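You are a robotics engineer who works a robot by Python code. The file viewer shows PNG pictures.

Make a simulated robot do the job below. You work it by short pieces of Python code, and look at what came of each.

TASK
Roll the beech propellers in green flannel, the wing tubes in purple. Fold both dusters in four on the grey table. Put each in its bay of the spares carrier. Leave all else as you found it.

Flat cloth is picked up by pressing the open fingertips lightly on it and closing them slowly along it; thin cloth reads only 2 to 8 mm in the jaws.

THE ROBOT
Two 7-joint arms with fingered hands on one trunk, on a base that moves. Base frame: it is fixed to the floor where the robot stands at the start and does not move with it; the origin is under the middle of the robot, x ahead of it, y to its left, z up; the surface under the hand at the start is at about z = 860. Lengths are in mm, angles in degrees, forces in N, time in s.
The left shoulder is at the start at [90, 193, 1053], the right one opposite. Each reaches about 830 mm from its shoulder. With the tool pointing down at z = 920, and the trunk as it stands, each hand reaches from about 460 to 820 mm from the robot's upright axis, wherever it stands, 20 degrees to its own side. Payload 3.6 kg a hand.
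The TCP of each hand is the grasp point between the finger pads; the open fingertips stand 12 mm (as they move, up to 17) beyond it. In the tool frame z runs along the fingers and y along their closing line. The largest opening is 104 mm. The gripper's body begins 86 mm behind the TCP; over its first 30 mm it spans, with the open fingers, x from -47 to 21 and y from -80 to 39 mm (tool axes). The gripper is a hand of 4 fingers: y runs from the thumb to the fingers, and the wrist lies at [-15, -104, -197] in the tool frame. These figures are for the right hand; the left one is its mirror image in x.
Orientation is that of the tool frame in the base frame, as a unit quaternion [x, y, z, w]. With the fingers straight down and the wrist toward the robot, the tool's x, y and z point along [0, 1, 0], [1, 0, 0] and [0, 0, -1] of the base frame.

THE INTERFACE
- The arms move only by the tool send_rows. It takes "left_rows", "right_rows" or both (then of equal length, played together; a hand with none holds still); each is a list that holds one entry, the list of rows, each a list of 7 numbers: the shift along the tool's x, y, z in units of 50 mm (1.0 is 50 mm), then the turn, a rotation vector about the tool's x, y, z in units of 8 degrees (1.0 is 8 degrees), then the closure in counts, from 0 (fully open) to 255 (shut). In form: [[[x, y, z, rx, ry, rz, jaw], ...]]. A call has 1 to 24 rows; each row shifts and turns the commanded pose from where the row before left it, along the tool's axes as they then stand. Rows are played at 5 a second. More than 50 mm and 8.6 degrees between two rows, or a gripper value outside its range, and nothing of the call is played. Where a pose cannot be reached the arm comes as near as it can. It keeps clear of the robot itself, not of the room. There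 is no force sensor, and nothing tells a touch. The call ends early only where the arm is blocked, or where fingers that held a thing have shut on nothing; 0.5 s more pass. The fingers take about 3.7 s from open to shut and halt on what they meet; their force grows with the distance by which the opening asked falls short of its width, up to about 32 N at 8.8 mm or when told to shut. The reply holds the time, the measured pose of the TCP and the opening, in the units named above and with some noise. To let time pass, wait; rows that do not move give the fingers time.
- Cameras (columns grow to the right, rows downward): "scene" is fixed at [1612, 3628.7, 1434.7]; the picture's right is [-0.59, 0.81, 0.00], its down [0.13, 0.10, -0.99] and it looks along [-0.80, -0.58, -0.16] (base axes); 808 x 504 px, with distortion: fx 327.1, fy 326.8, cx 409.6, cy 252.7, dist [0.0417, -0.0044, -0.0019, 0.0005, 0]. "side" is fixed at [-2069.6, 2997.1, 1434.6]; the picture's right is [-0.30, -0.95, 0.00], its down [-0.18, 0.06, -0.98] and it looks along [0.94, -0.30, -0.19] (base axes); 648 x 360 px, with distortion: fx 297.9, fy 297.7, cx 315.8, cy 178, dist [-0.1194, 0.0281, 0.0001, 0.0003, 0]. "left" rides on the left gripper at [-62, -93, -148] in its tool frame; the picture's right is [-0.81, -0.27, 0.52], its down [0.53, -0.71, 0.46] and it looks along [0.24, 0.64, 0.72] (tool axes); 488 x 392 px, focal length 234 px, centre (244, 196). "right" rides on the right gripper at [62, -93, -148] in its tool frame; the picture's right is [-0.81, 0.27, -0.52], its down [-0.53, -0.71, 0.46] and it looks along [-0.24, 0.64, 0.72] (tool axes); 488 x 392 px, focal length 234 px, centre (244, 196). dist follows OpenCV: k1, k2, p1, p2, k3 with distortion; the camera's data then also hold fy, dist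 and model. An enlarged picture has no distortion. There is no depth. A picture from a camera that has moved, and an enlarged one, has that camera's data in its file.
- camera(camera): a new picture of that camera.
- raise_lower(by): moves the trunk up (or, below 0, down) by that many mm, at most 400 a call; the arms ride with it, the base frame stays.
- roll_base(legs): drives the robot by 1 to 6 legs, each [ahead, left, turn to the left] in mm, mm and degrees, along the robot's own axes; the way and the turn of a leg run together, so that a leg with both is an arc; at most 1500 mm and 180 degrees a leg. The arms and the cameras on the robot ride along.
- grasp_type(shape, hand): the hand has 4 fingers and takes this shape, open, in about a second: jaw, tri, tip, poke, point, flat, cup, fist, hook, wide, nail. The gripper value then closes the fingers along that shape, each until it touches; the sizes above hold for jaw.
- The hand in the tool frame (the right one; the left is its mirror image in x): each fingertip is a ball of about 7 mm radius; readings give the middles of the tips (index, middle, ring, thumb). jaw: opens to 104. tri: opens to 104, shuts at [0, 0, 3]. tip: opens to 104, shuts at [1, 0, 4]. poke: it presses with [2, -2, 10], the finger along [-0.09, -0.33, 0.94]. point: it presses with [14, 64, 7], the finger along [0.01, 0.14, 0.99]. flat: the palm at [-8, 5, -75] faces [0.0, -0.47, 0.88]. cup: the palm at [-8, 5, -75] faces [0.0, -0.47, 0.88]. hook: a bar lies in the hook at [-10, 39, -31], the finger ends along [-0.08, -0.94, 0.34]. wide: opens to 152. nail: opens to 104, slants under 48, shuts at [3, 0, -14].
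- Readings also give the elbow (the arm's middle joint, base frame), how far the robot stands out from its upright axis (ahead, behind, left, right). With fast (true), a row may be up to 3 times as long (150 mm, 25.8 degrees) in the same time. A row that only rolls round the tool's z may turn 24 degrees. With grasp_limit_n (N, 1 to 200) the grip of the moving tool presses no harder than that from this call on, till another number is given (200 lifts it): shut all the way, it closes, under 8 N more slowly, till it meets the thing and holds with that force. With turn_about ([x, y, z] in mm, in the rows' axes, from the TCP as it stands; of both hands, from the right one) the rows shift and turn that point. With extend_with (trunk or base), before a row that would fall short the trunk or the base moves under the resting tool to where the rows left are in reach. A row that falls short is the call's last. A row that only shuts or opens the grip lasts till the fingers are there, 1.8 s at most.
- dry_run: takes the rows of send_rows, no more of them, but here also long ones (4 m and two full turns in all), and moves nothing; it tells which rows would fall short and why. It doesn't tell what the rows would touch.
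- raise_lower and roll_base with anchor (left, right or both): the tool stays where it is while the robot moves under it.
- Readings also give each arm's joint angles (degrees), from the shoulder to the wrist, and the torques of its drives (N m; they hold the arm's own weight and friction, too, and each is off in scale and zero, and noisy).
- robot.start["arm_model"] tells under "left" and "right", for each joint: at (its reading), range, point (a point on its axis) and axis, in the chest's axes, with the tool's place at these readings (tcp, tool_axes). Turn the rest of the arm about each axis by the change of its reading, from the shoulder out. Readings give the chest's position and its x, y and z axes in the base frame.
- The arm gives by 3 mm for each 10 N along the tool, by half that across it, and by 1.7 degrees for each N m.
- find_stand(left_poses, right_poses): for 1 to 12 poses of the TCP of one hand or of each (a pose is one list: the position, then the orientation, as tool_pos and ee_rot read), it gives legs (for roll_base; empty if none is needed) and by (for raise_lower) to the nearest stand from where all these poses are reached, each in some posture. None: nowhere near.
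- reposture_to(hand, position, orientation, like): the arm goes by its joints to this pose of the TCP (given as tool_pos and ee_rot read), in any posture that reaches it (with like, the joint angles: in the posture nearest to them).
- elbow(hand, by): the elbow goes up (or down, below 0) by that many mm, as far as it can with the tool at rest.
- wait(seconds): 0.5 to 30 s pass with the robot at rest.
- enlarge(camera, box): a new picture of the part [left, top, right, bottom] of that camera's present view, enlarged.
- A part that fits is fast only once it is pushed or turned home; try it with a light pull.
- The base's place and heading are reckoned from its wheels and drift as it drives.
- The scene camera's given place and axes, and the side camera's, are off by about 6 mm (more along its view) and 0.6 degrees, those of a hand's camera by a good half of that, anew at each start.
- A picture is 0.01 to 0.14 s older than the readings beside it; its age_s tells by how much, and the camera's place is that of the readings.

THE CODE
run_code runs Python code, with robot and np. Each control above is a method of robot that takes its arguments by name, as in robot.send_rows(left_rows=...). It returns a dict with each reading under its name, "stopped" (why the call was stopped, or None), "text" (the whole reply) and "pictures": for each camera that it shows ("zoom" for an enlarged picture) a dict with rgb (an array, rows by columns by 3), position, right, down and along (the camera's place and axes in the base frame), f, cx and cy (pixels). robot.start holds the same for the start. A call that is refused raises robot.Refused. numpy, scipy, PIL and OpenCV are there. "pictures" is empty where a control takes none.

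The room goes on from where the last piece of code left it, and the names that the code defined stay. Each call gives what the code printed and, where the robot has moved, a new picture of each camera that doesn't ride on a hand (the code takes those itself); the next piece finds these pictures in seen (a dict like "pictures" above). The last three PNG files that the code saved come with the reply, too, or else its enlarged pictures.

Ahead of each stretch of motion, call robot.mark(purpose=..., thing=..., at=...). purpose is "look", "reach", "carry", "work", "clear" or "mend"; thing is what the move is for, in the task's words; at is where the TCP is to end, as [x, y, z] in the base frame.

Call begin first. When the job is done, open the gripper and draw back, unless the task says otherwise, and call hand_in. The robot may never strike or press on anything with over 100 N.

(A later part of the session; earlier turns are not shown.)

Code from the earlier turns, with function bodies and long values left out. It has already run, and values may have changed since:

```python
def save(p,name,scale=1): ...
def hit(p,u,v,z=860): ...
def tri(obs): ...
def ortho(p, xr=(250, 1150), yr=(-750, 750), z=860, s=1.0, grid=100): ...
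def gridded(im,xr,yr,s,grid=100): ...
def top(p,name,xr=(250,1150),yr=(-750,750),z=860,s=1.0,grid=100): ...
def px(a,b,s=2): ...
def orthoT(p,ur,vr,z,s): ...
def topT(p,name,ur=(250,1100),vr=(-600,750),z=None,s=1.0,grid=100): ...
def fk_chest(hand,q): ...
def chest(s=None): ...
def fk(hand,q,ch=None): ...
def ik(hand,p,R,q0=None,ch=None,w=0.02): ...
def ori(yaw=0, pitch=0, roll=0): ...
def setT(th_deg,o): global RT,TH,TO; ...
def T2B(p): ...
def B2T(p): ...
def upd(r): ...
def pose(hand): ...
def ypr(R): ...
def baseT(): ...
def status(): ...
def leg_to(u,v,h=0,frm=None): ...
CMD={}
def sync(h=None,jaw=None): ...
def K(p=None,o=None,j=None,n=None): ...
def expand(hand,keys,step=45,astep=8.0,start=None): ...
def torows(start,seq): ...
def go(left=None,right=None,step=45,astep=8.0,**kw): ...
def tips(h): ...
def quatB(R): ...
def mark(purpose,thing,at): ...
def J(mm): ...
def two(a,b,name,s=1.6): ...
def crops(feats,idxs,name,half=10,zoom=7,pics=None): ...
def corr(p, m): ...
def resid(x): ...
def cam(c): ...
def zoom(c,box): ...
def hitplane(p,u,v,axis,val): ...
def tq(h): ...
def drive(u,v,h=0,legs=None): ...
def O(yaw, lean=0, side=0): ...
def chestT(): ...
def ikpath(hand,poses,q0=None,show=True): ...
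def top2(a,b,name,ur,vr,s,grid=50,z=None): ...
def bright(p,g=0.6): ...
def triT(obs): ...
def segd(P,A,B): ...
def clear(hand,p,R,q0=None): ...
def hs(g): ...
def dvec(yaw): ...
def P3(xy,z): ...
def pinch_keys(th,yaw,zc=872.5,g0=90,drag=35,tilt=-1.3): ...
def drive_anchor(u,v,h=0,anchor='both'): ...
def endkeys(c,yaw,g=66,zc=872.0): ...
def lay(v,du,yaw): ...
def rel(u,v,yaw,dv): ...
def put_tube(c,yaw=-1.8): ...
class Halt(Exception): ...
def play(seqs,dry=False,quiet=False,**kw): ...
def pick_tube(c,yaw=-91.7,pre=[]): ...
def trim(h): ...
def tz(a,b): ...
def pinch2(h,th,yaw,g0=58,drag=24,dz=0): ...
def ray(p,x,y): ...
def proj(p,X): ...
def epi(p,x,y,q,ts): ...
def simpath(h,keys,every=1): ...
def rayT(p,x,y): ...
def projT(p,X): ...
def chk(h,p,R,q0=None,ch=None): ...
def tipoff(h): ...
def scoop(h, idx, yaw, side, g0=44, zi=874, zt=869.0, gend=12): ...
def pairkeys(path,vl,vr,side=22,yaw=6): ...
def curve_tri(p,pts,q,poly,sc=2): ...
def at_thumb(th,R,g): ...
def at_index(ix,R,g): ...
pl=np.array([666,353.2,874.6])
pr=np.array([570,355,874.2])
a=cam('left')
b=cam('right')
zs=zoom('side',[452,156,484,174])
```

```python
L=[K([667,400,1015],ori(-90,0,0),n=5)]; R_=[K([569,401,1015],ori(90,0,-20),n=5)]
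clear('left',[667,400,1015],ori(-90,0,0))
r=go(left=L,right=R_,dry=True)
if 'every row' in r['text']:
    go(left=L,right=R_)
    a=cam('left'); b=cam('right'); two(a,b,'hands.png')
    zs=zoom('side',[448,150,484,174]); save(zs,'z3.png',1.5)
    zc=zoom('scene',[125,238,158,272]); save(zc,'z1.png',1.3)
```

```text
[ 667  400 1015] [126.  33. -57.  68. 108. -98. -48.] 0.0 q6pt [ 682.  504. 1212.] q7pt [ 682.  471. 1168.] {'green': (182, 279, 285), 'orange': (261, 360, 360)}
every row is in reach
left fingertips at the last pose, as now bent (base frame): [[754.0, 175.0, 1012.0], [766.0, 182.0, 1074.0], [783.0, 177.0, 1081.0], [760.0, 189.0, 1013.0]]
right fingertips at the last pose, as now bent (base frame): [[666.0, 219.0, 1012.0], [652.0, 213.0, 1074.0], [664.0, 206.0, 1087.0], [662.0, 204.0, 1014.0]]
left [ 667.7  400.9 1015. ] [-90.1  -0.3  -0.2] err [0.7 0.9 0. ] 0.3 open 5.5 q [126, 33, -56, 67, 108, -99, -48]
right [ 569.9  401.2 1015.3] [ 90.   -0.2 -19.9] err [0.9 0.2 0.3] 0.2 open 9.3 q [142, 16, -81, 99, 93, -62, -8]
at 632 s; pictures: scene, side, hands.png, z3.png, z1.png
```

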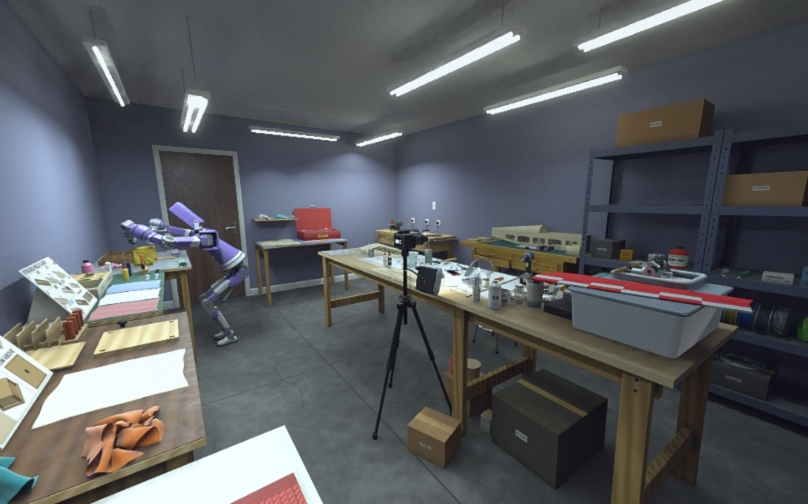

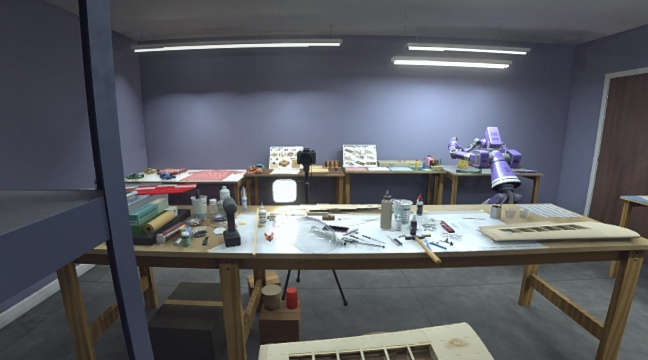

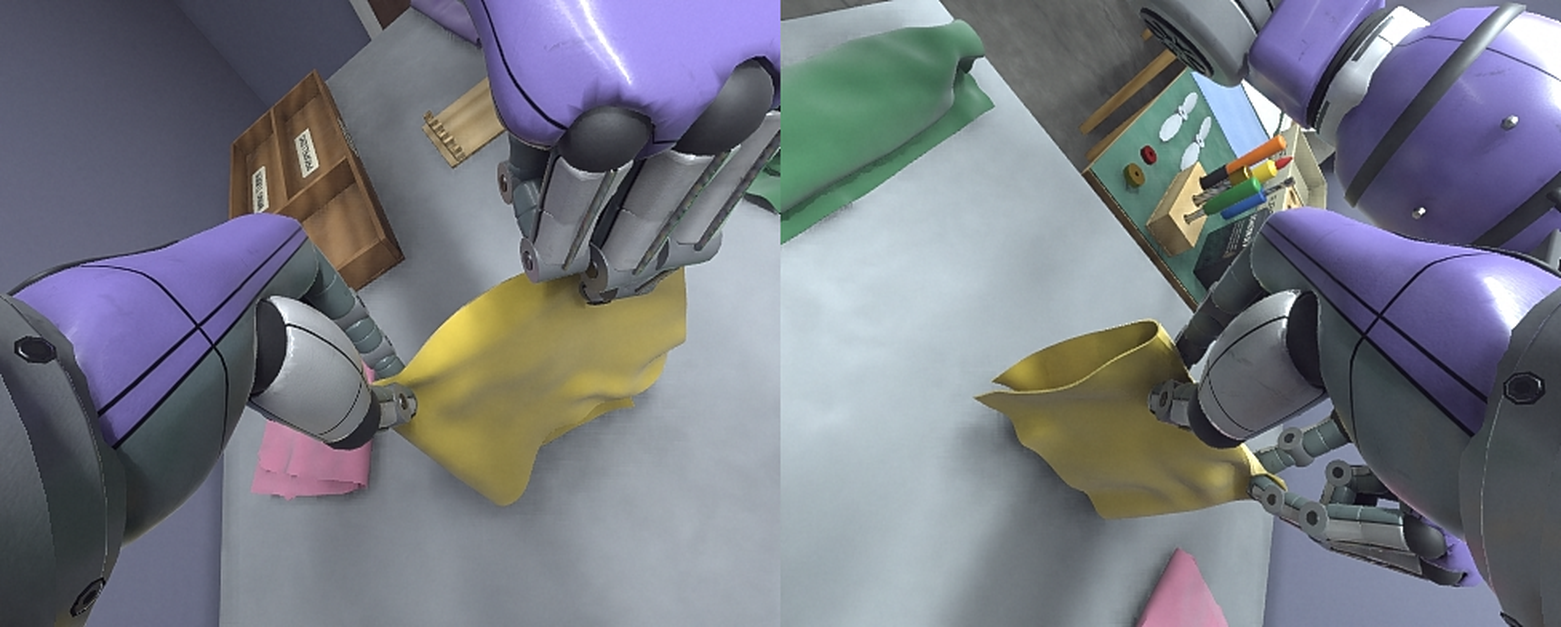

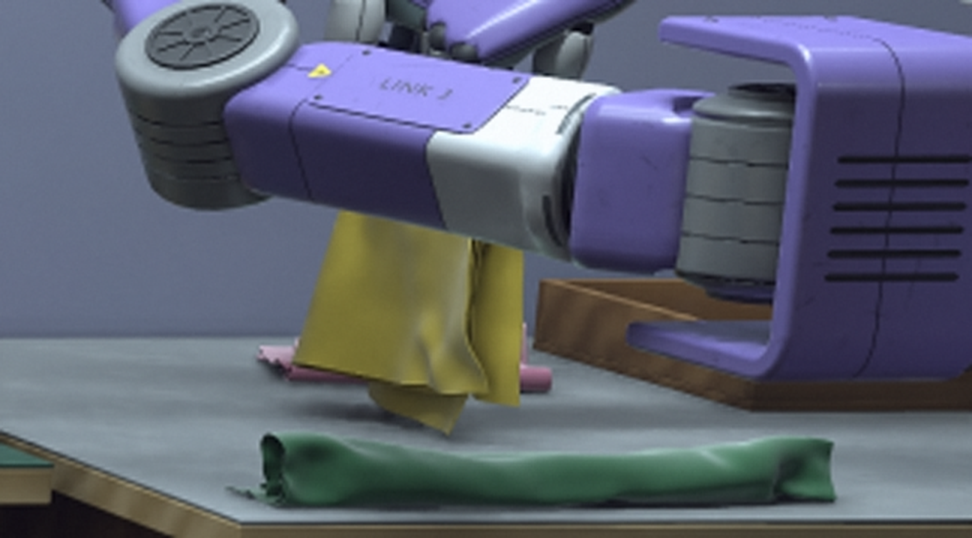

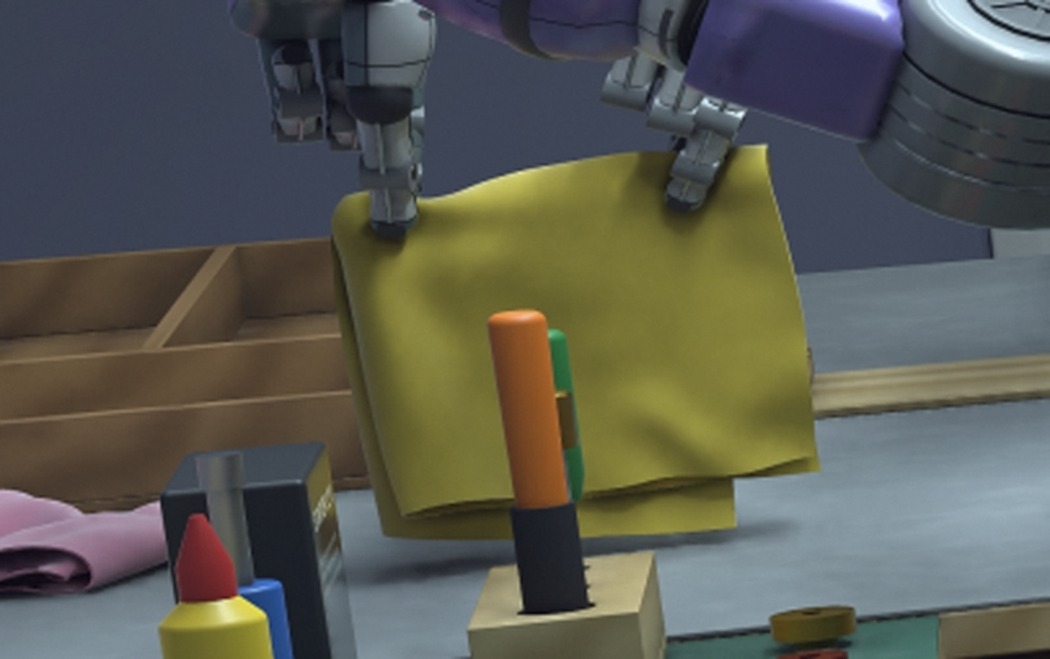

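```python
path=[(396,997,3,1),(352,948,12,3),(308,905,20,3),(278,884,24,3)]
L=[K([667,v,z],ori(-90,t,0),n=n) for v,z,t,n in path]; R_=[K([569,v+1,z+2],ori(90,-t,-20),n=n) for v,z,t,n in path]
L2=[K([667,269,886],ori(-90,10,0),J(26),n=4),K([667,246,891],ori(-90,4,0),n=2),K([690,262,955],ori(-80,0,0),J(34),n=2)]
R2=[K([569,270,888],ori(90,-12,-20),J(26),n=4),K([569,244,892],ori(90,-6,-20),n=2),K([560,215,955],ori(80,-2,-16),J(34),n=2)]
r=go(left=L+L2,right=R_+R2,dry=True)
if 'every row' in r['text']:
    mark('work','yellow duster',[569,279,886])
    go(left=L,right=R_)
    mark('clear','yellow duster',[560,215,955])
    go(left=L2,right=R2)
    a=cam('left'); b=cam('right'); two(a,b,'hands.png')
    zs=zoom('side',[452,156,484,174]); save(zs,'z3.png',1.5)
    zc=zoom('scene',[125,245,158,272]); save(zc,'z1.png',1.3)
```

```text
every row is in reach
left fingertips at the last pose, as now bent (base frame): [[735.0, 35.0, 952.0], [746.0, 45.0, 1014.0], [764.0, 43.0, 1021.0], [739.0, 51.0, 953.0]]
right fingertips at the last pose, as now bent (base frame): [[603.0, 44.0, 953.0], [591.0, 37.0, 1015.0], [602.0, 27.0, 1026.0], [596.0, 29.0, 954.0]]
left [667.3 279.1 883.7] [-90.1  23.9   0. ] err [ 0.3  1.1 -0.3] 0.2 open 5.5 q [122, 12, -74, 66, 89, -93, -36]
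right [570.2 278.9 886.7] [ 89.8 -24.1 -19.8] err [ 1.2 -0.1  0.7] 0.2 open 9.6 q [114, 52, -84, 122, 89, -28, -27]
left [691.  263.1 954.4] [-80.    0.2   0.1] err [ 1.   1.1 -0.6] 0.3 open 33.1 q [121, 20, -62, 69, 96, -82, -31]
right [560.6 214.7 955.6] [ 80.   -1.9 -15.8] err [ 0.6 -0.3  0.6] 0.3 open 33.1 q [135, 51, -82, 122, 94, -59, -10]
at 639 s; pictures: scene, side, hands.png, z3.png, z1.png
```

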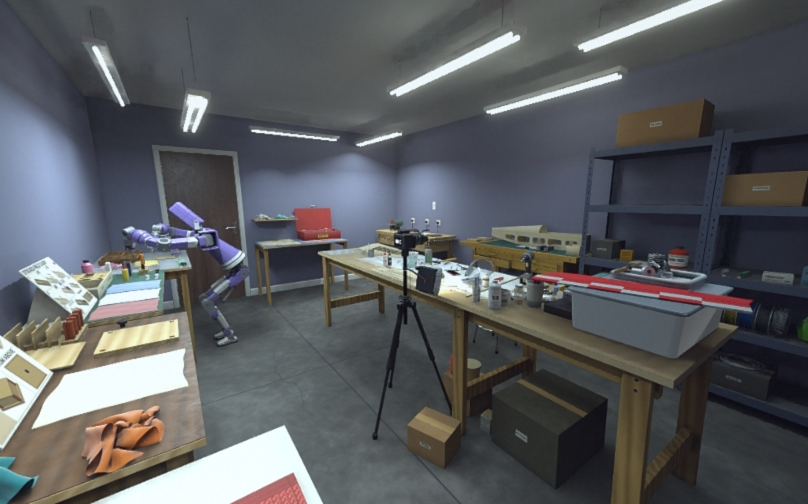

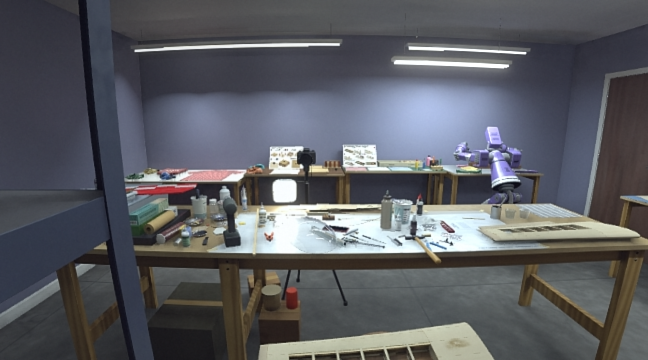

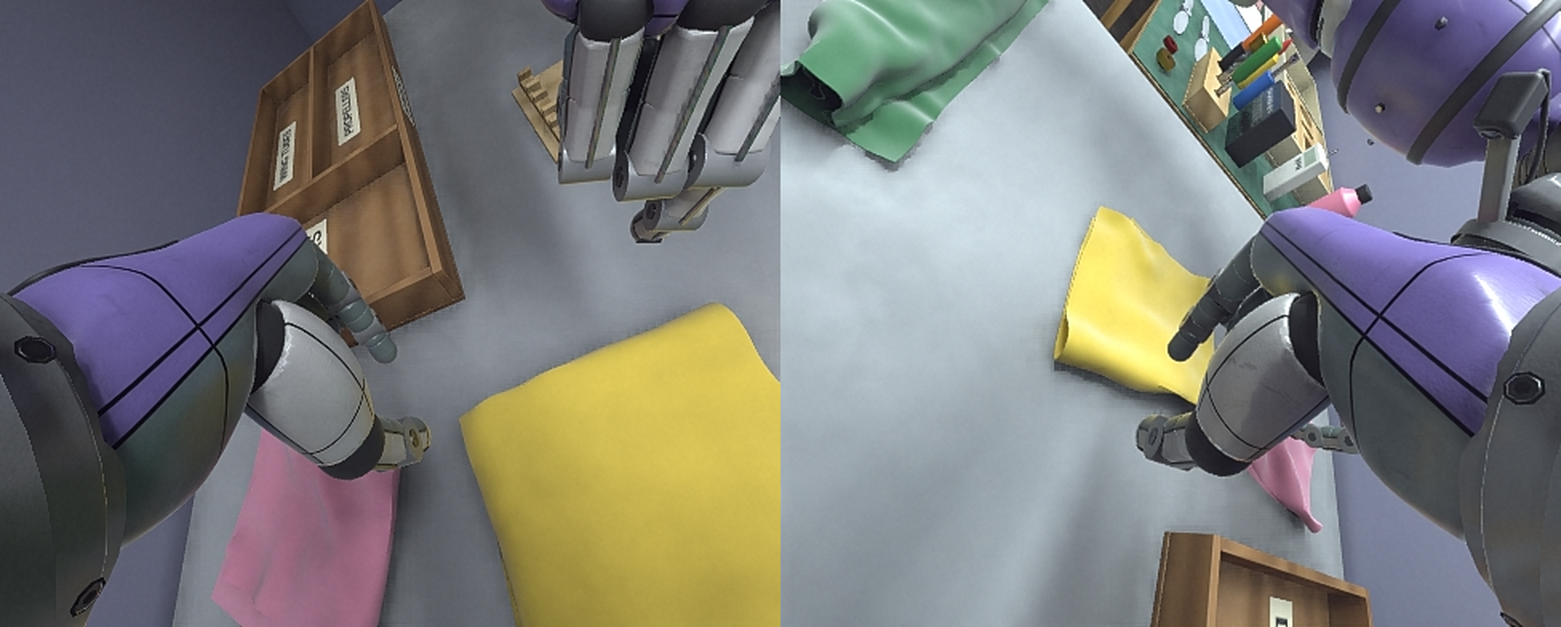

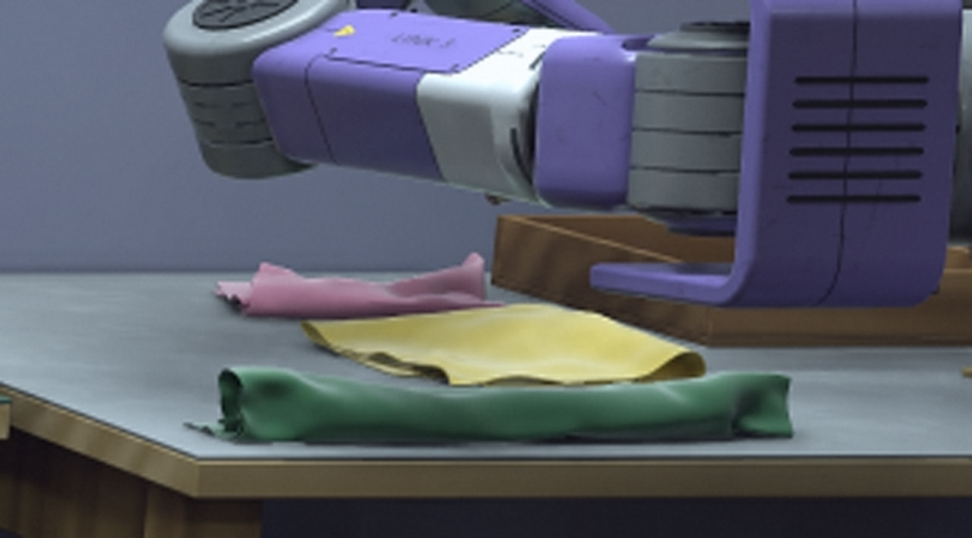

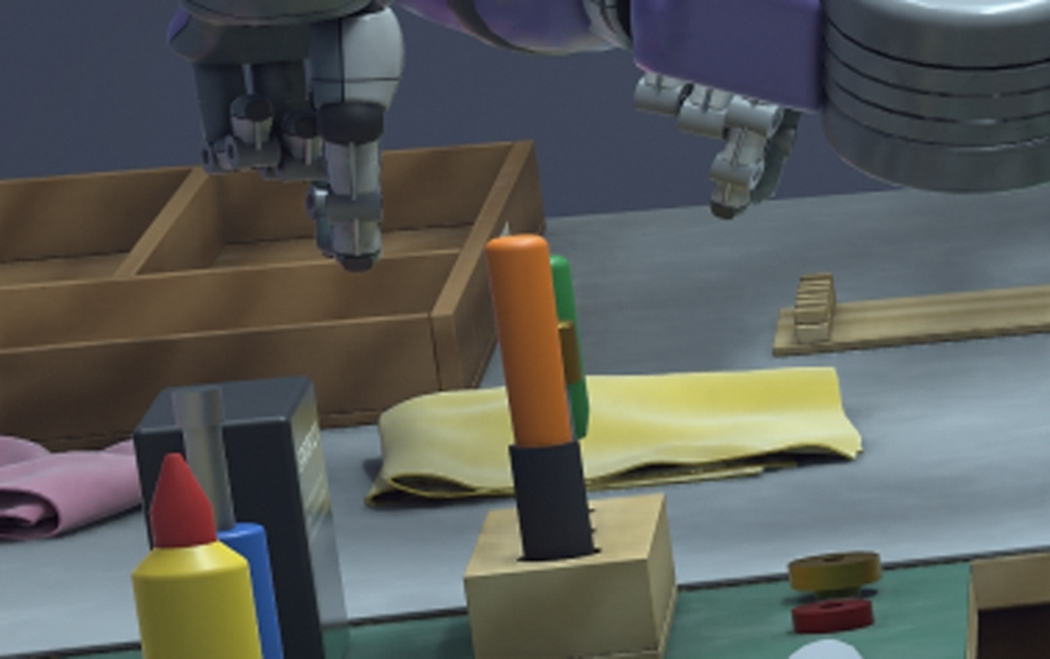

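```python
mark('reach','yellow duster',[668,275,945])
drive(145,200,0)
L=[K([730,300,985],O(-52,0,6),J(44),n=5),K([668,392,950],O(-12,3,17),J(48),n=6)]
R_=[K([640,185,975],O(50,-6,-8),J(44),n=5),K([668,275,950],O(12,3,-17),J(48),n=6)]
simpath('left',L,5); simpath('right',R_,5)
r=go(left=L,right=R_,dry=True)
if 'every row' in r['text']:
    go(left=L,right=R_)
    a=cam('left'); b=cam('right'); two(a,b,'hands.png')
    top2(a,b,'top.png',(560,790),((220,440),(220,440)),3.2,z=868)
```

```text
t 640.9 stopped None base [145.4 194.1   0. ] chest [ 222.  195. 1064.]
left [751.  188.  954.2] [-80.2   0.2   0.2] open 33.1 tip q [121, 20, -62, 69, 96, -82, -31] elb [ 542.  467. 1045.]
right [620.9 140.8 955.1] [ 79.8  -1.9 -15.8] open 33.1 tip q [135, 51, -82, 122, 94, -59, -10] elb [ 451. -222. 1092.]
0 [747. 210. 960.] [121.  25. -61.  75.  95. -80. -25.] 0.0 0.0
5 [720. 315. 979.] [117.  47. -57.  98.  90. -75.   6.] 0.0 0.0
10 [668. 392. 950.] [110.  68. -56. 117.  83. -71.  43.] 0.0 0.0
0 [625. 150. 959.] [135.  50. -82. 122.  92. -58.  -3.] 0.0 0.0
5 [645. 200. 971.] [136.  42. -83. 119.  78. -59.  41.] 0.0 0.0
10 [668. 275. 950.] [135.  24. -85. 110.  67. -71.  84.] 0.0 0.0
every row is in reach
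left fingertips at the last pose, as now bent (base frame): [[775.0, 161.0, 947.0], [761.0, 196.0, 992.0], [768.0, 213.0, 996.0], [733.0, 185.0, 947.0]]
right fingertips at the last pose, as now bent (base frame): [[742.0, 61.0, 946.0], [712.0, 42.0, 993.0], [707.0, 23.0, 996.0], [694.0, 66.0, 947.0]]
left [667.4 392.1 949.7] [-11.7  -0.4 -17. ] err [-0.6  0.1 -0.3] 0.3 open 46.4 q [109, 68, -55, 117, 83, -71, 43]
right [667.  275.6 949.9] [11.4 -0.6 17.1] err [-1.   0.6 -0.1] 0.2 open 47.0 q [135, 24, -86, 110, 67, -71, 85]
at 644 s; pictures: scene, side, hands.png, top.png
```

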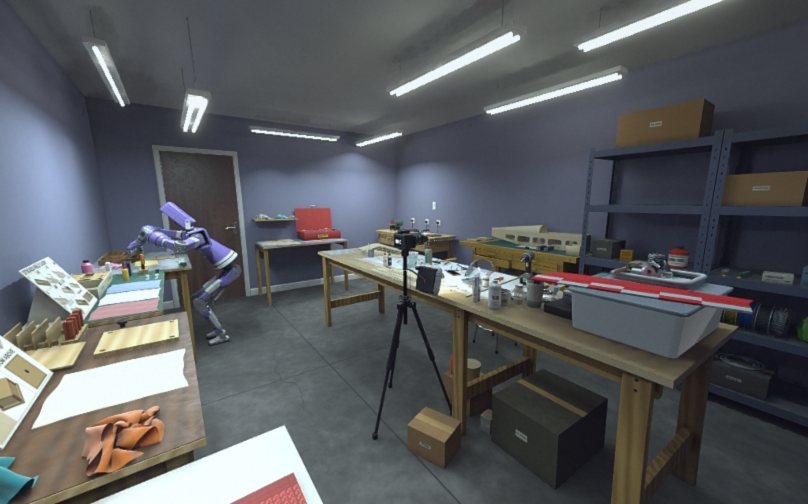

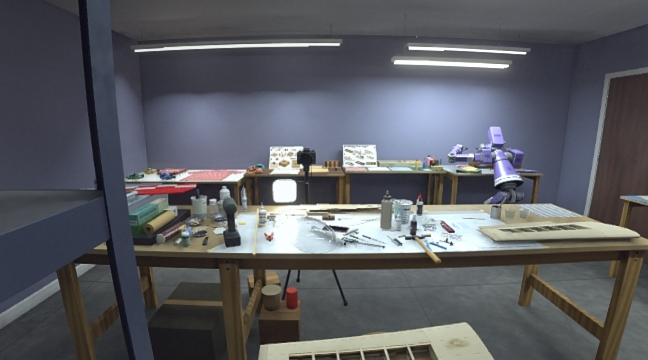

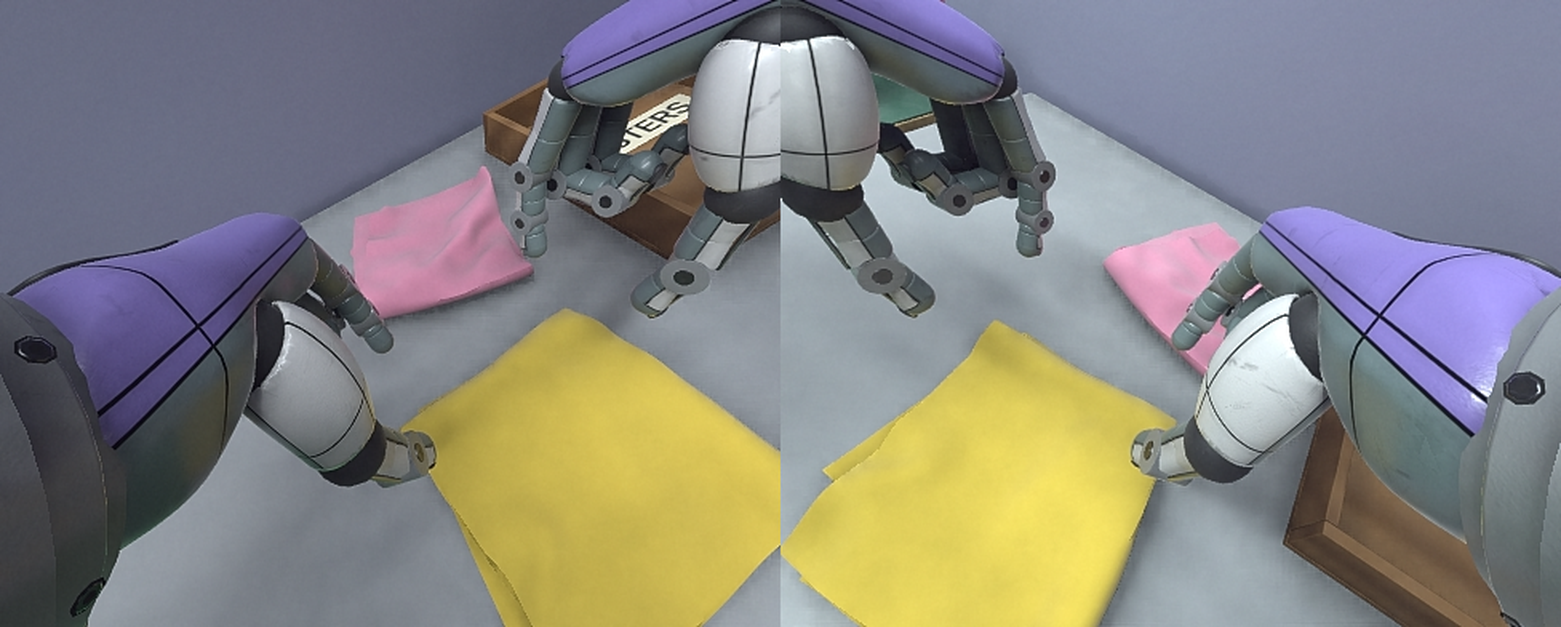

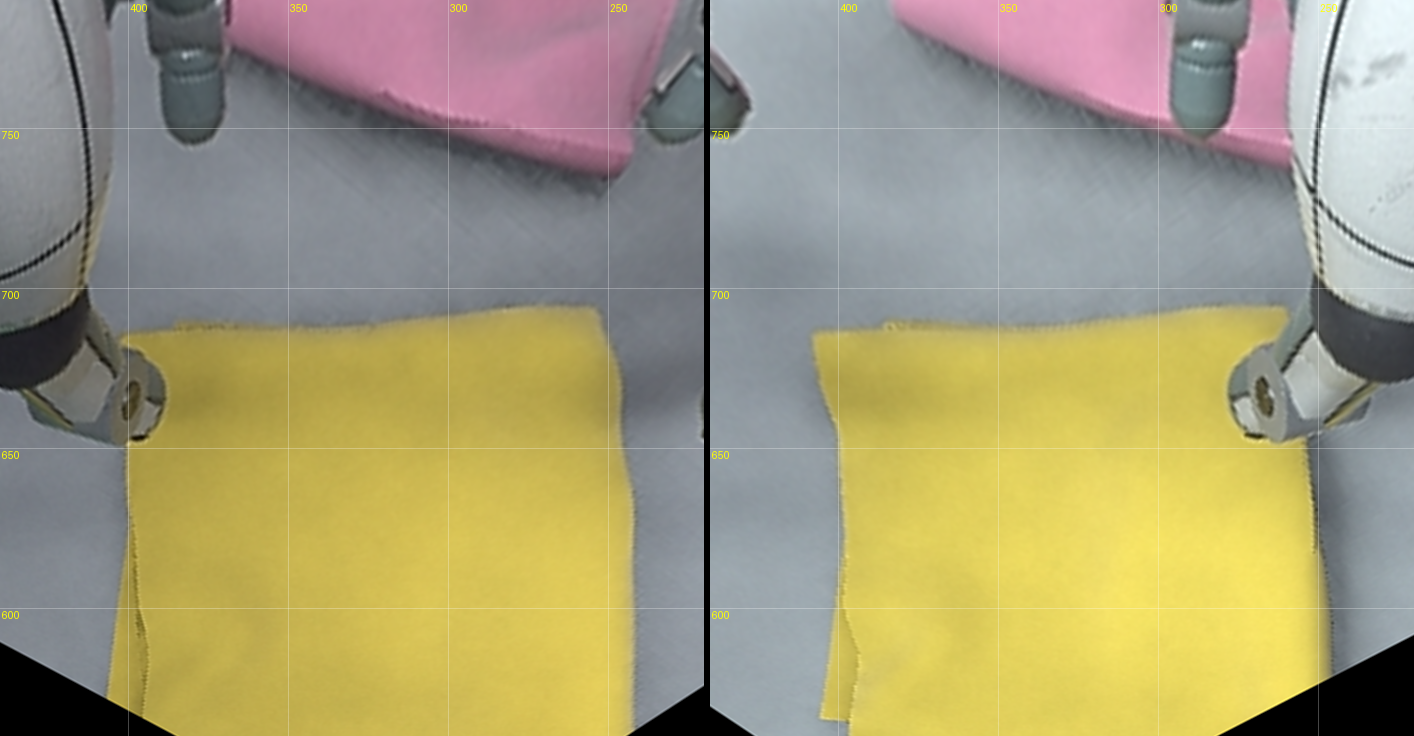

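```python
def scoop2(h,th,yaw,side,g0=40,zt=873,zi=868.6,gend=12):
    def pose_for(g,zi,zt):
        H=hs(g); pit=-np.degrees(np.arcsin(np.clip((zi-zt)/(2*H),-.45,.45)))
        R=ori(yaw,pit,-side); return at_thumb(P3(th,zt),R,g),R
    p0,R0_=pose_for(g0,zi,zt); p1,R1=pose_for(gend+8,zi+0.6,zt)
    p2=at_thumb(P3(th,zt),R1,gend-4)
    return dict(down=[K(p0+[0,0,22],R0_,J(g0),n=2),K(p0,n=3)],close=[K(p1,R1,J(gend+8),n=6),K(p2,j=J(3),n=3),K(j=255)],p=p2)
sl=scoop2('left',[651,376],-10,18); sr=scoop2('right',[652,270],10,-18)
r=go(left=sl['down']+sl['close'],right=sr['down']+sr['close'],dry=True)
if 'every row' in r['text']:
    mark('reach','yellow duster',sr['p'])
    go(left=sl['down'],right=sr['down'])
    print(tips('left')[[0,3]].round(1),tips('right')[[0,3]].round(1))
    a=cam('left'); b=cam('right'); two(a,b,'hands.png')
```

```text
every row is in reach
left fingertips at the last pose, as now bent (base frame): [[770.0, 144.0, 868.0], [755.0, 179.0, 917.0], [761.0, 197.0, 921.0], [715.0, 173.0, 876.0]]
right fingertips at the last pose, as now bent (base frame): [[743.0, 57.0, 867.0], [711.0, 38.0, 917.0], [706.0, 20.0, 921.0], [681.0, 65.0, 875.0]]
left [678.4 372.5 874. ] [-10.1   4.5 -18. ] err [0.2 0.4 0.3] 0.2 open 41.5 q [103, 63, -60, 115, 76, -67, 46]
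right [677.6 274.5 874.2] [10.2  4.5 17.9] err [-1.6  0.6  0.5] 0.3 open 40.6 q [128, 24, -91, 106, 64, -66, 85]
[[704.6 366.8 867.9]
 [651.2 376.4 873.5]] [[703.6 280.3 868.4]
 [649.1 269.6 873.5]]
at 646 s; pictures: scene, side, hands.png
```

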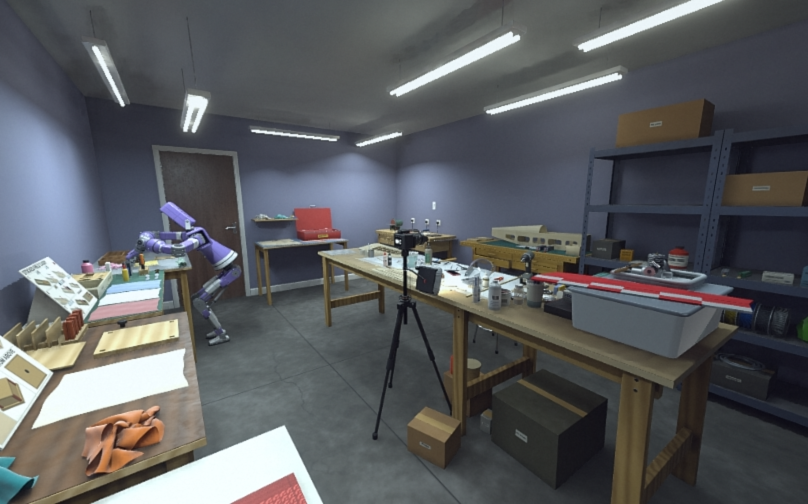

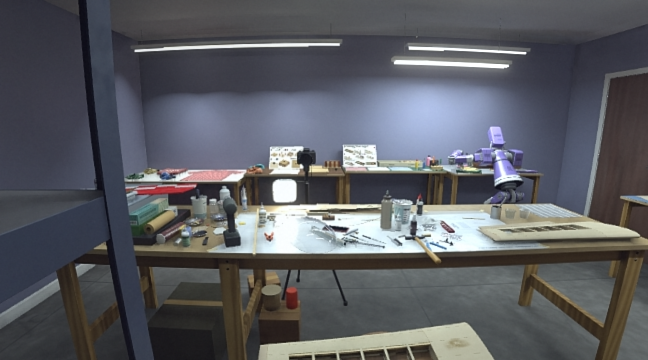

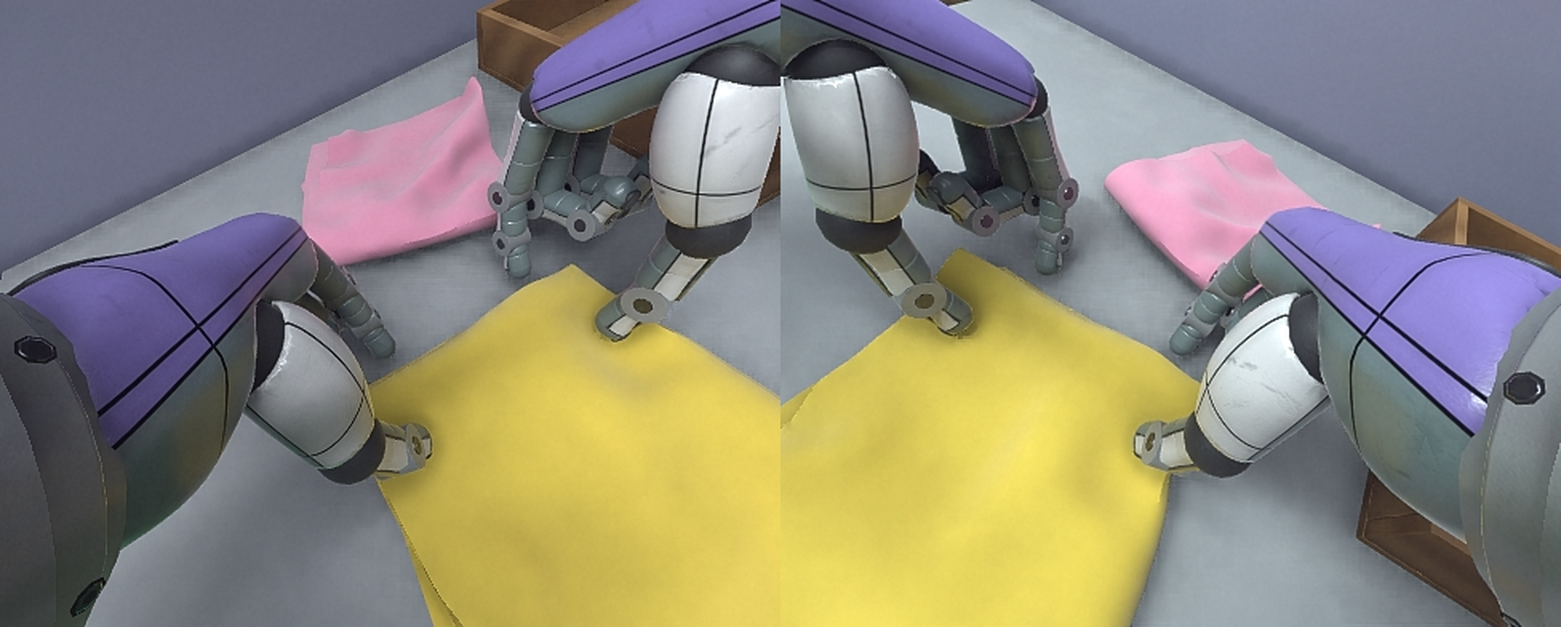

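```python
sl=scoop2('left',[651,376],-10,18,zt=872,zi=868.3); sr=scoop2('right',[652,270],10,-18,zt=871.8,zi=868.2)
go(left=sl['close'],right=sr['close'])
pl=CMD['left'][0].copy(); pr=CMD['right'][0].copy()
mark('carry','yellow duster',[765,14,886])
go(left=[K(pl+[-8,0,55],O(-10,0,17),n=3)],right=[K(pr+[-8,0,55],O(10,0,-17),n=3)])
a=cam('left'); b=cam('right'); two(a,b,'hands.png')
zc=zoom('scene',[125,245,158,272]); save(zc,'z1.png',1.3)
```

```text
left [663.2 375.2 874.6] [-10.1   5.1 -18.4] err [0.7 0.2 0.7] 0.4 open 9.9 q [104, 66, -62, 118, 77, -67, 47]
right [663.3 271.5 874. ] [10.2  4.9 18.2] err [-0.2  0.5  0.2] 0.3 open 10.1 q [128, 25, -90, 109, 63, -67, 87]
left [654.  375.9 928.8] [ -9.7  -2.8 -16.7] err [-0.5  0.9 -0.1] 0.2 open 8.1 q [106, 70, -57, 125, 76, -67, 51]
right [654.8 271.5 928.7] [ 9.6 -2.7 16.7] err [-0.7  0.4 -0.1] 0.2 open 8.4 q [134, 25, -88, 116, 61, -72, 92]
at 650 s; pictures: scene, side, hands.png, z1.png
```

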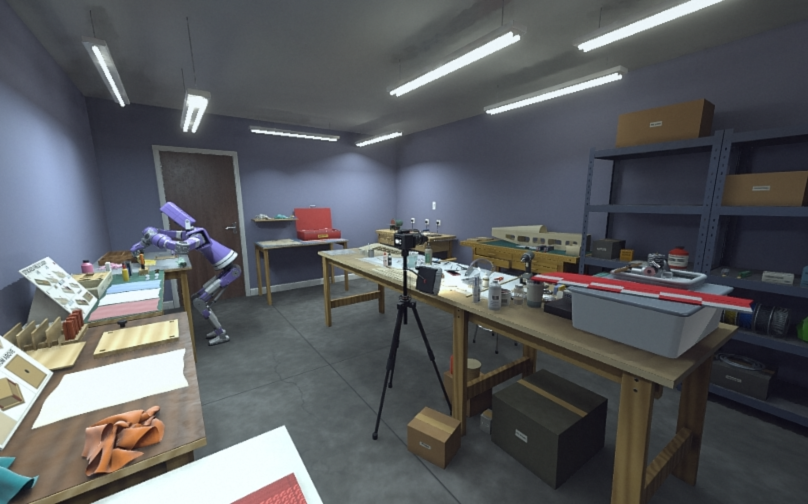

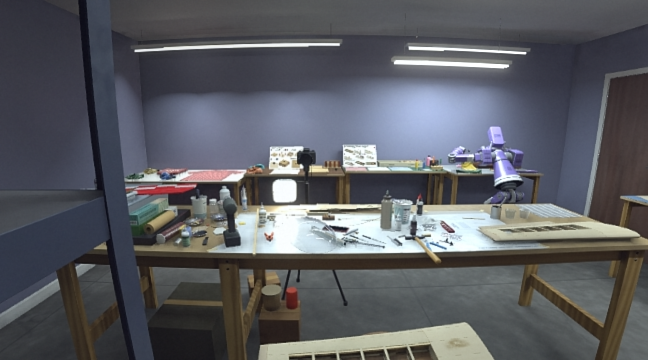

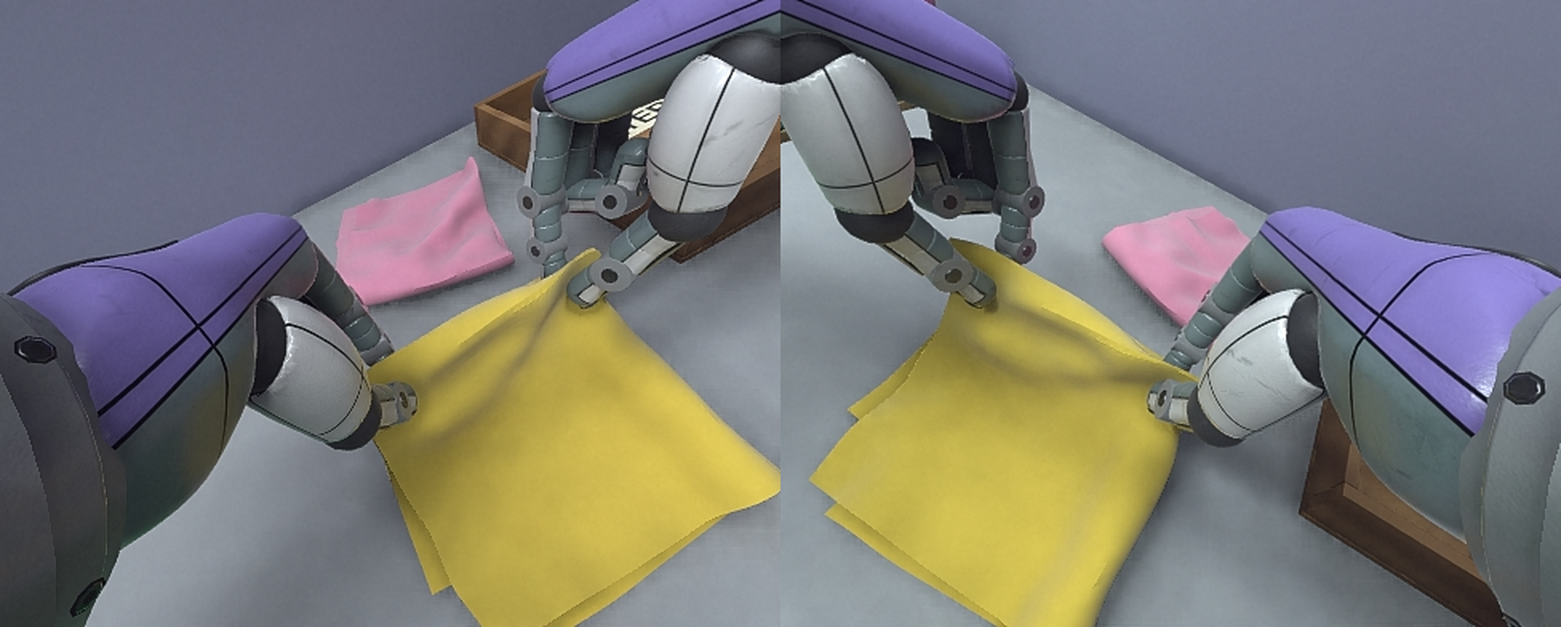

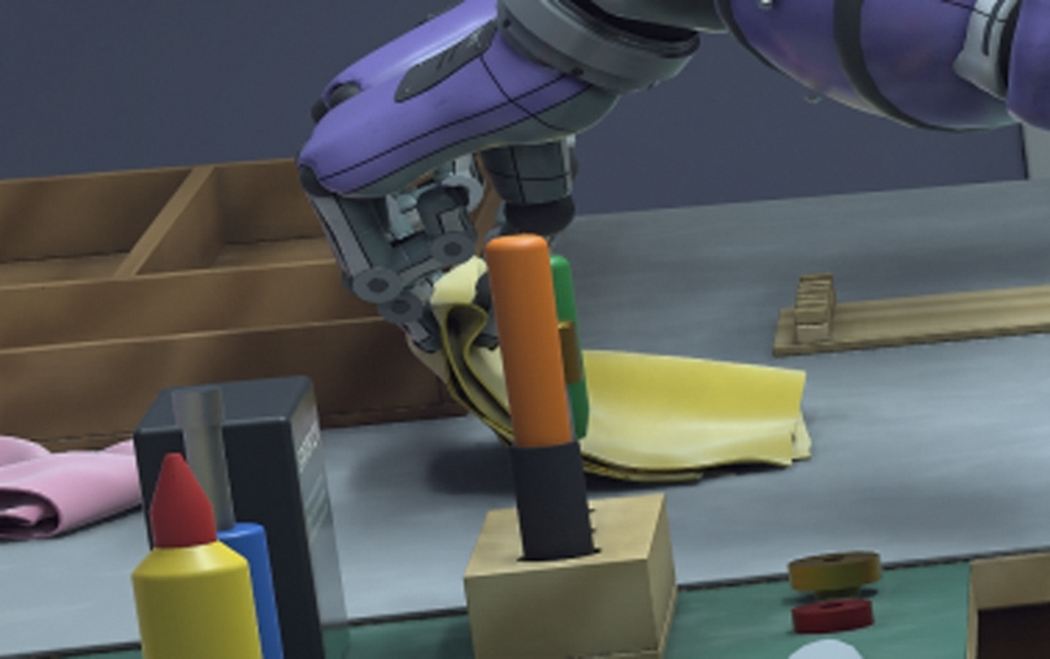

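```python
def pk2(path,half,side=15,yaw=12):
    L=[K([u,v+half,z],O(-yaw,ln,side),n=n) for u,v,z,ln,n in path]; R=[K([u,v-half,z],O(yaw,ln,-side),n=n) for u,v,z,ln,n in path]
    return L,R
L,R_=pk2([(650,315,1030,-2,3),(690,250,1068,-6,2),(835,62,1068,-16,6)],52.5)
r=go(left=L,right=R_,dry=True)
if 'every row' in r['text']:
    go(left=L,right=R_)
    a=cam('left'); b=cam('right'); two(a,b,'hands.png')
    top2(a,b,'top.png',(640,960),((-70,200),(-70,200)),2.4,z=907)
    zc=zoom('scene',[108,228,148,268]); save(zc,'z1.png',1.3)
```

```text
every row is in reach
left fingertips at the last pose, as now bent (base frame): [[837.0, -147.0, 1068.0], [823.0, -113.0, 1121.0], [829.0, -97.0, 1123.0], [824.0, -139.0, 1064.0]]
right fingertips at the last pose, as now bent (base frame): [[808.0, -240.0, 1068.0], [777.0, -259.0, 1121.0], [773.0, -276.0, 1123.0], [792.0, -239.0, 1064.0]]
left [ 834.1  114.3 1068. ] [-12.4 -18.5 -11. ] err [-0.9 -0.2  0. ] 0.4 open 8.1 q [131, 11, -67, 74, 54, -70, 52]
right [ 834.9    9.  1067.6] [ 12.3 -18.4  11.6] err [-0.1 -0.5 -0.4] 0.5 open 8.4 q [136, 48, -77, 83, 82, -57, 27]
at 653 s; pictures: scene, side, hands.png, top.png, z1.png
```

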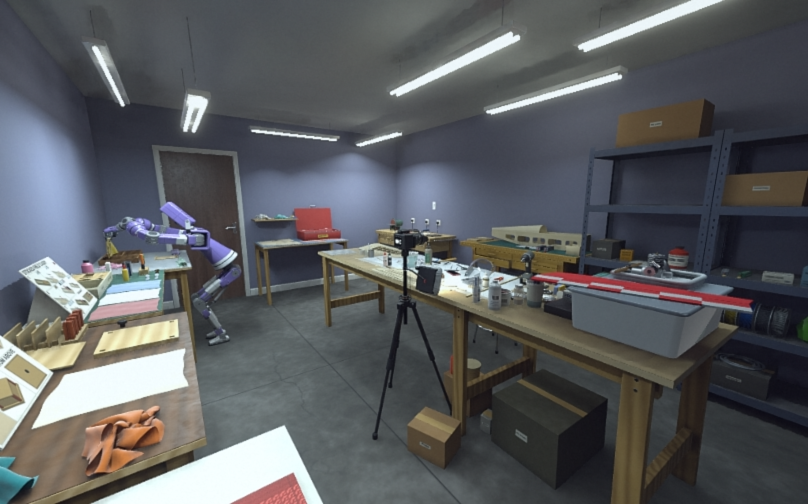

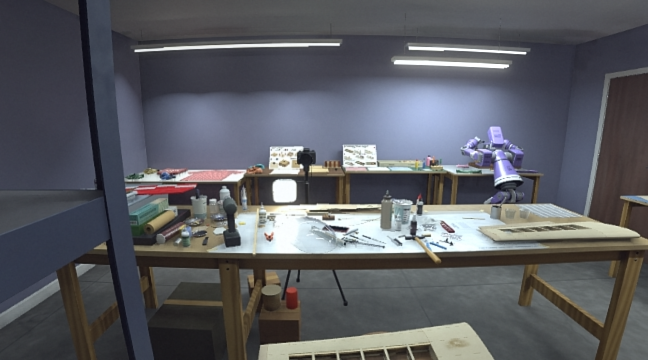

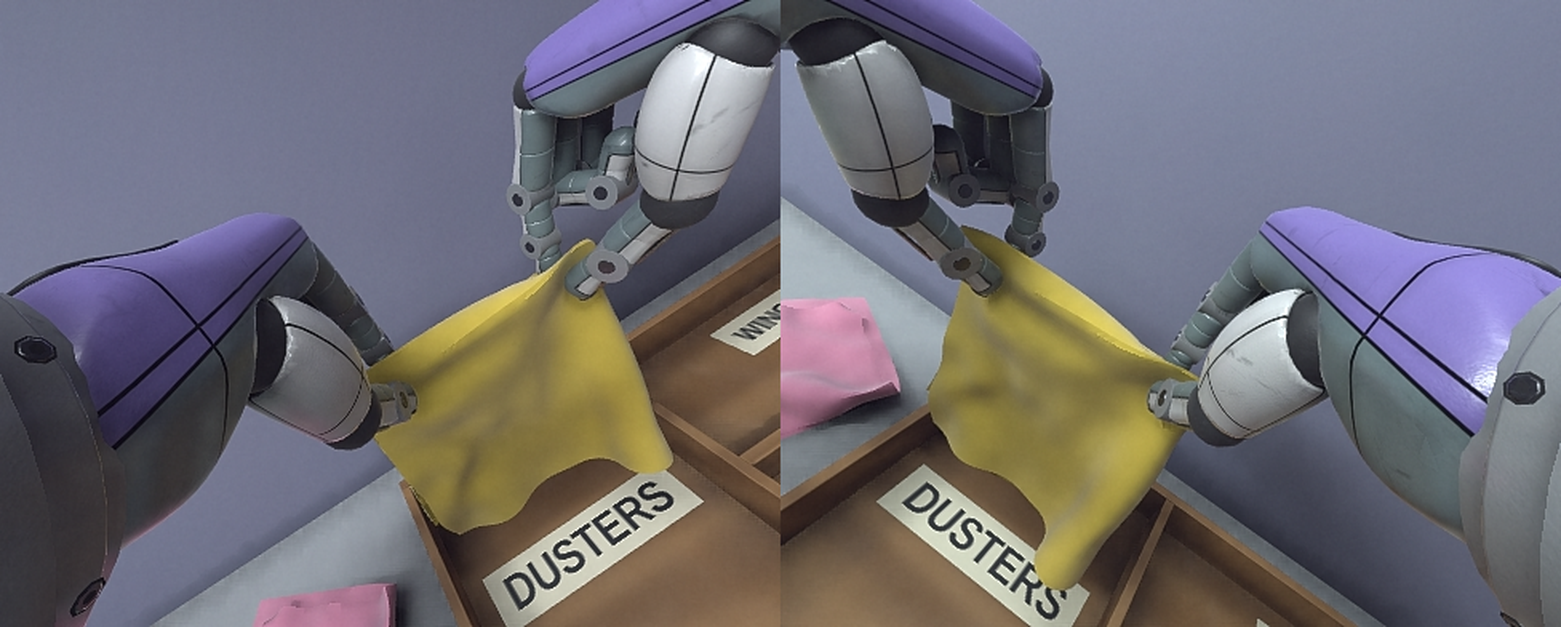

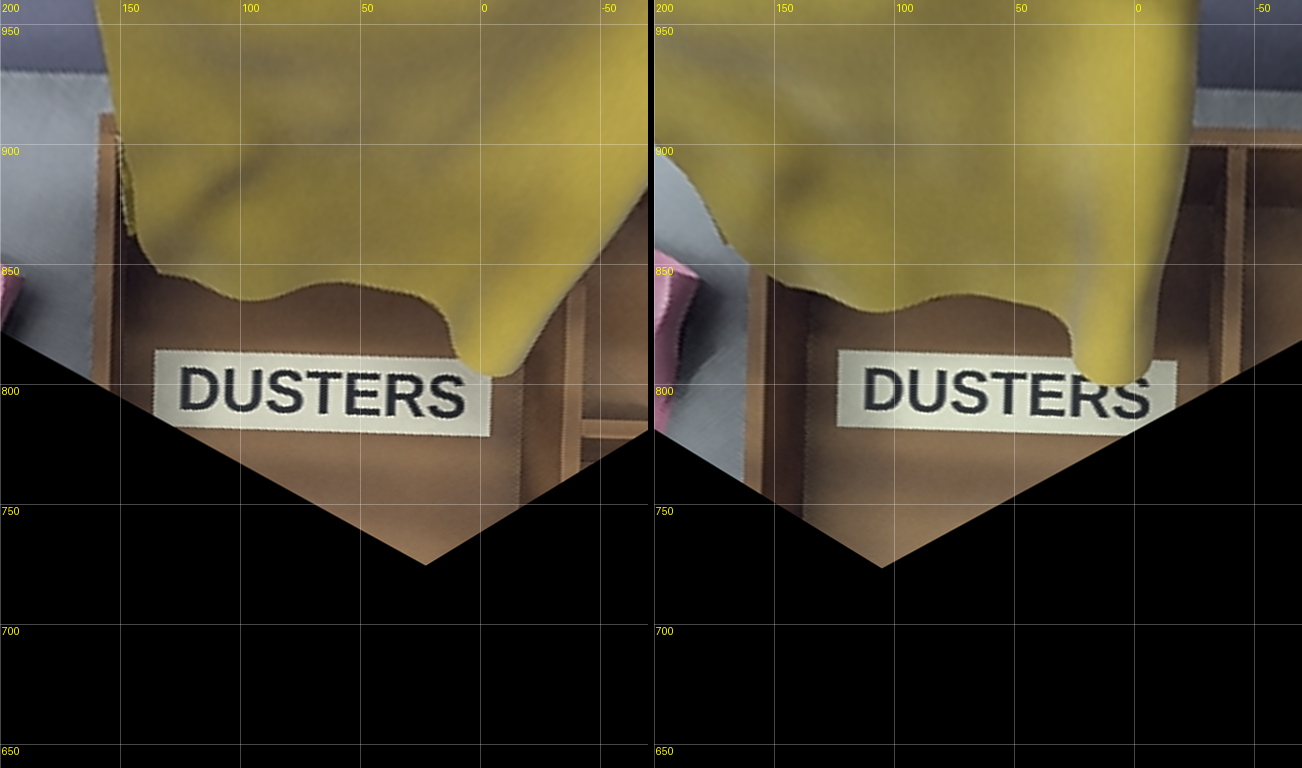

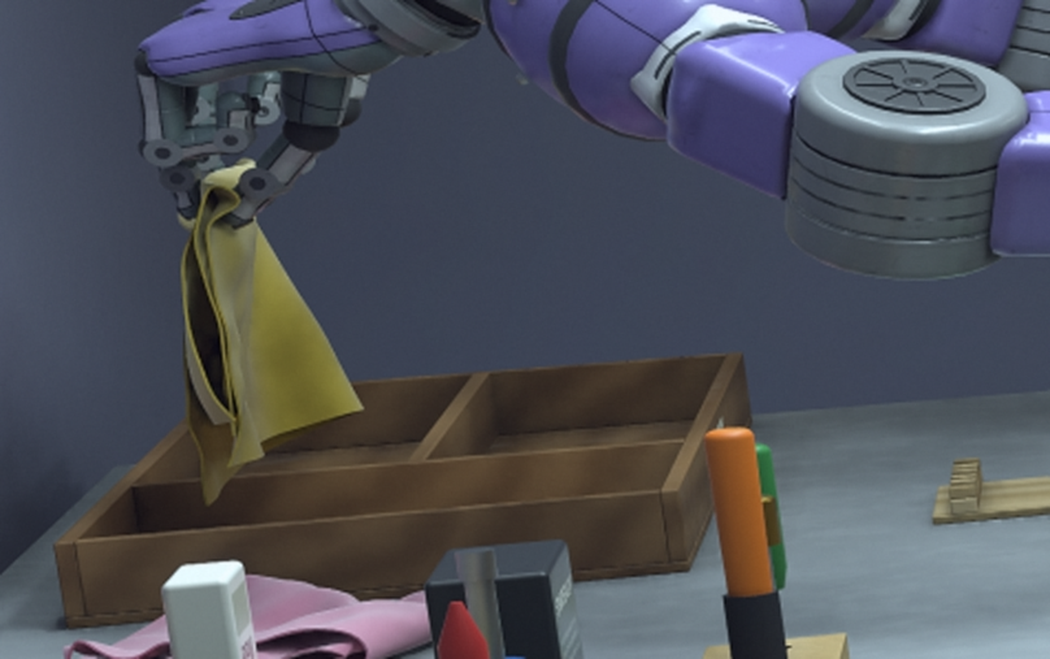

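```python
L,R_=pk2([(735,57,1050,-8,3),(730,57,1012,-4,2),(765,57,968,0,2),(812,57,922,2,3),(848,57,892,3,3)],52.5,side=13)
simpath('left',L,3); simpath('right',R_,3)
r=go(left=L,right=R_,dry=True)
if 'every row' in r['text']:
    go(left=L[:3],right=R_[:3])
    a=cam('left'); b=cam('right'); two(a,b,'hands.png')
    zc=zoom('scene',[108,235,148,268]); save(zc,'z1.png',1.3)
```

```text
0 [ 802.  113. 1062.] [131.  13. -67.  81.  54. -75.  57.] 0.0 0.0
3 [ 732.  110. 1031.] [129.  16. -67.  94.  58. -84.  66.] 0.0 0.0
6 [765. 110. 968.] [124.  14. -69.  85.  59. -79.  61.] 0.0 0.0
9 [812. 110. 922.] [120.  10. -71.  71.  59. -71.  52.] 0.0 0.0
12 [848. 110. 892.] [119.   5. -71.  56.  61. -65.  43.] 0.0 0.0
0 [ 802.    8. 1062.] [137.  52. -77.  91.  82. -60.  32.] 0.0 0.0
3 [ 732.    4. 1031.] [138.  60. -78. 104.  84. -67.  39.] 0.0 0.0
6 [765.   4. 968.] [132.  55. -81.  95.  85. -63.  35.] 0.0 0.0
9 [812.   4. 922.] [127.  48. -83.  82.  86. -59.  27.] 0.0 0.0
12 [848.   4. 892.] [124.  41. -83.  69.  88. -57.  20.] 0.0 0.0
every row is in reach
left fingertips at the last pose, as now bent (base frame): [[848.0, -156.0, 889.0], [850.0, -129.0, 947.0], [857.0, -113.0, 950.0], [834.0, -147.0, 890.0]]
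right fingertips at the last pose, as now bent (base frame): [[818.0, -249.0, 889.0], [806.0, -271.0, 947.0], [802.0, -289.0, 950.0], [802.0, -248.0, 890.0]]
left [764.2 109.8 967.9] [-11.8  -2.6 -12.7] err [-0.8  0.3 -0.1] 0.2 open 7.8 q [123, 14, -69, 85, 59, -79, 60]
right [764.6   5.  968.1] [11.8 -2.5 12.6] err [-0.4  0.5  0.1] 0.3 open 8.7 q [131, 55, -80, 95, 85, -64, 34]
at 656 s; pictures: scene, side, hands.png, z1.png
```

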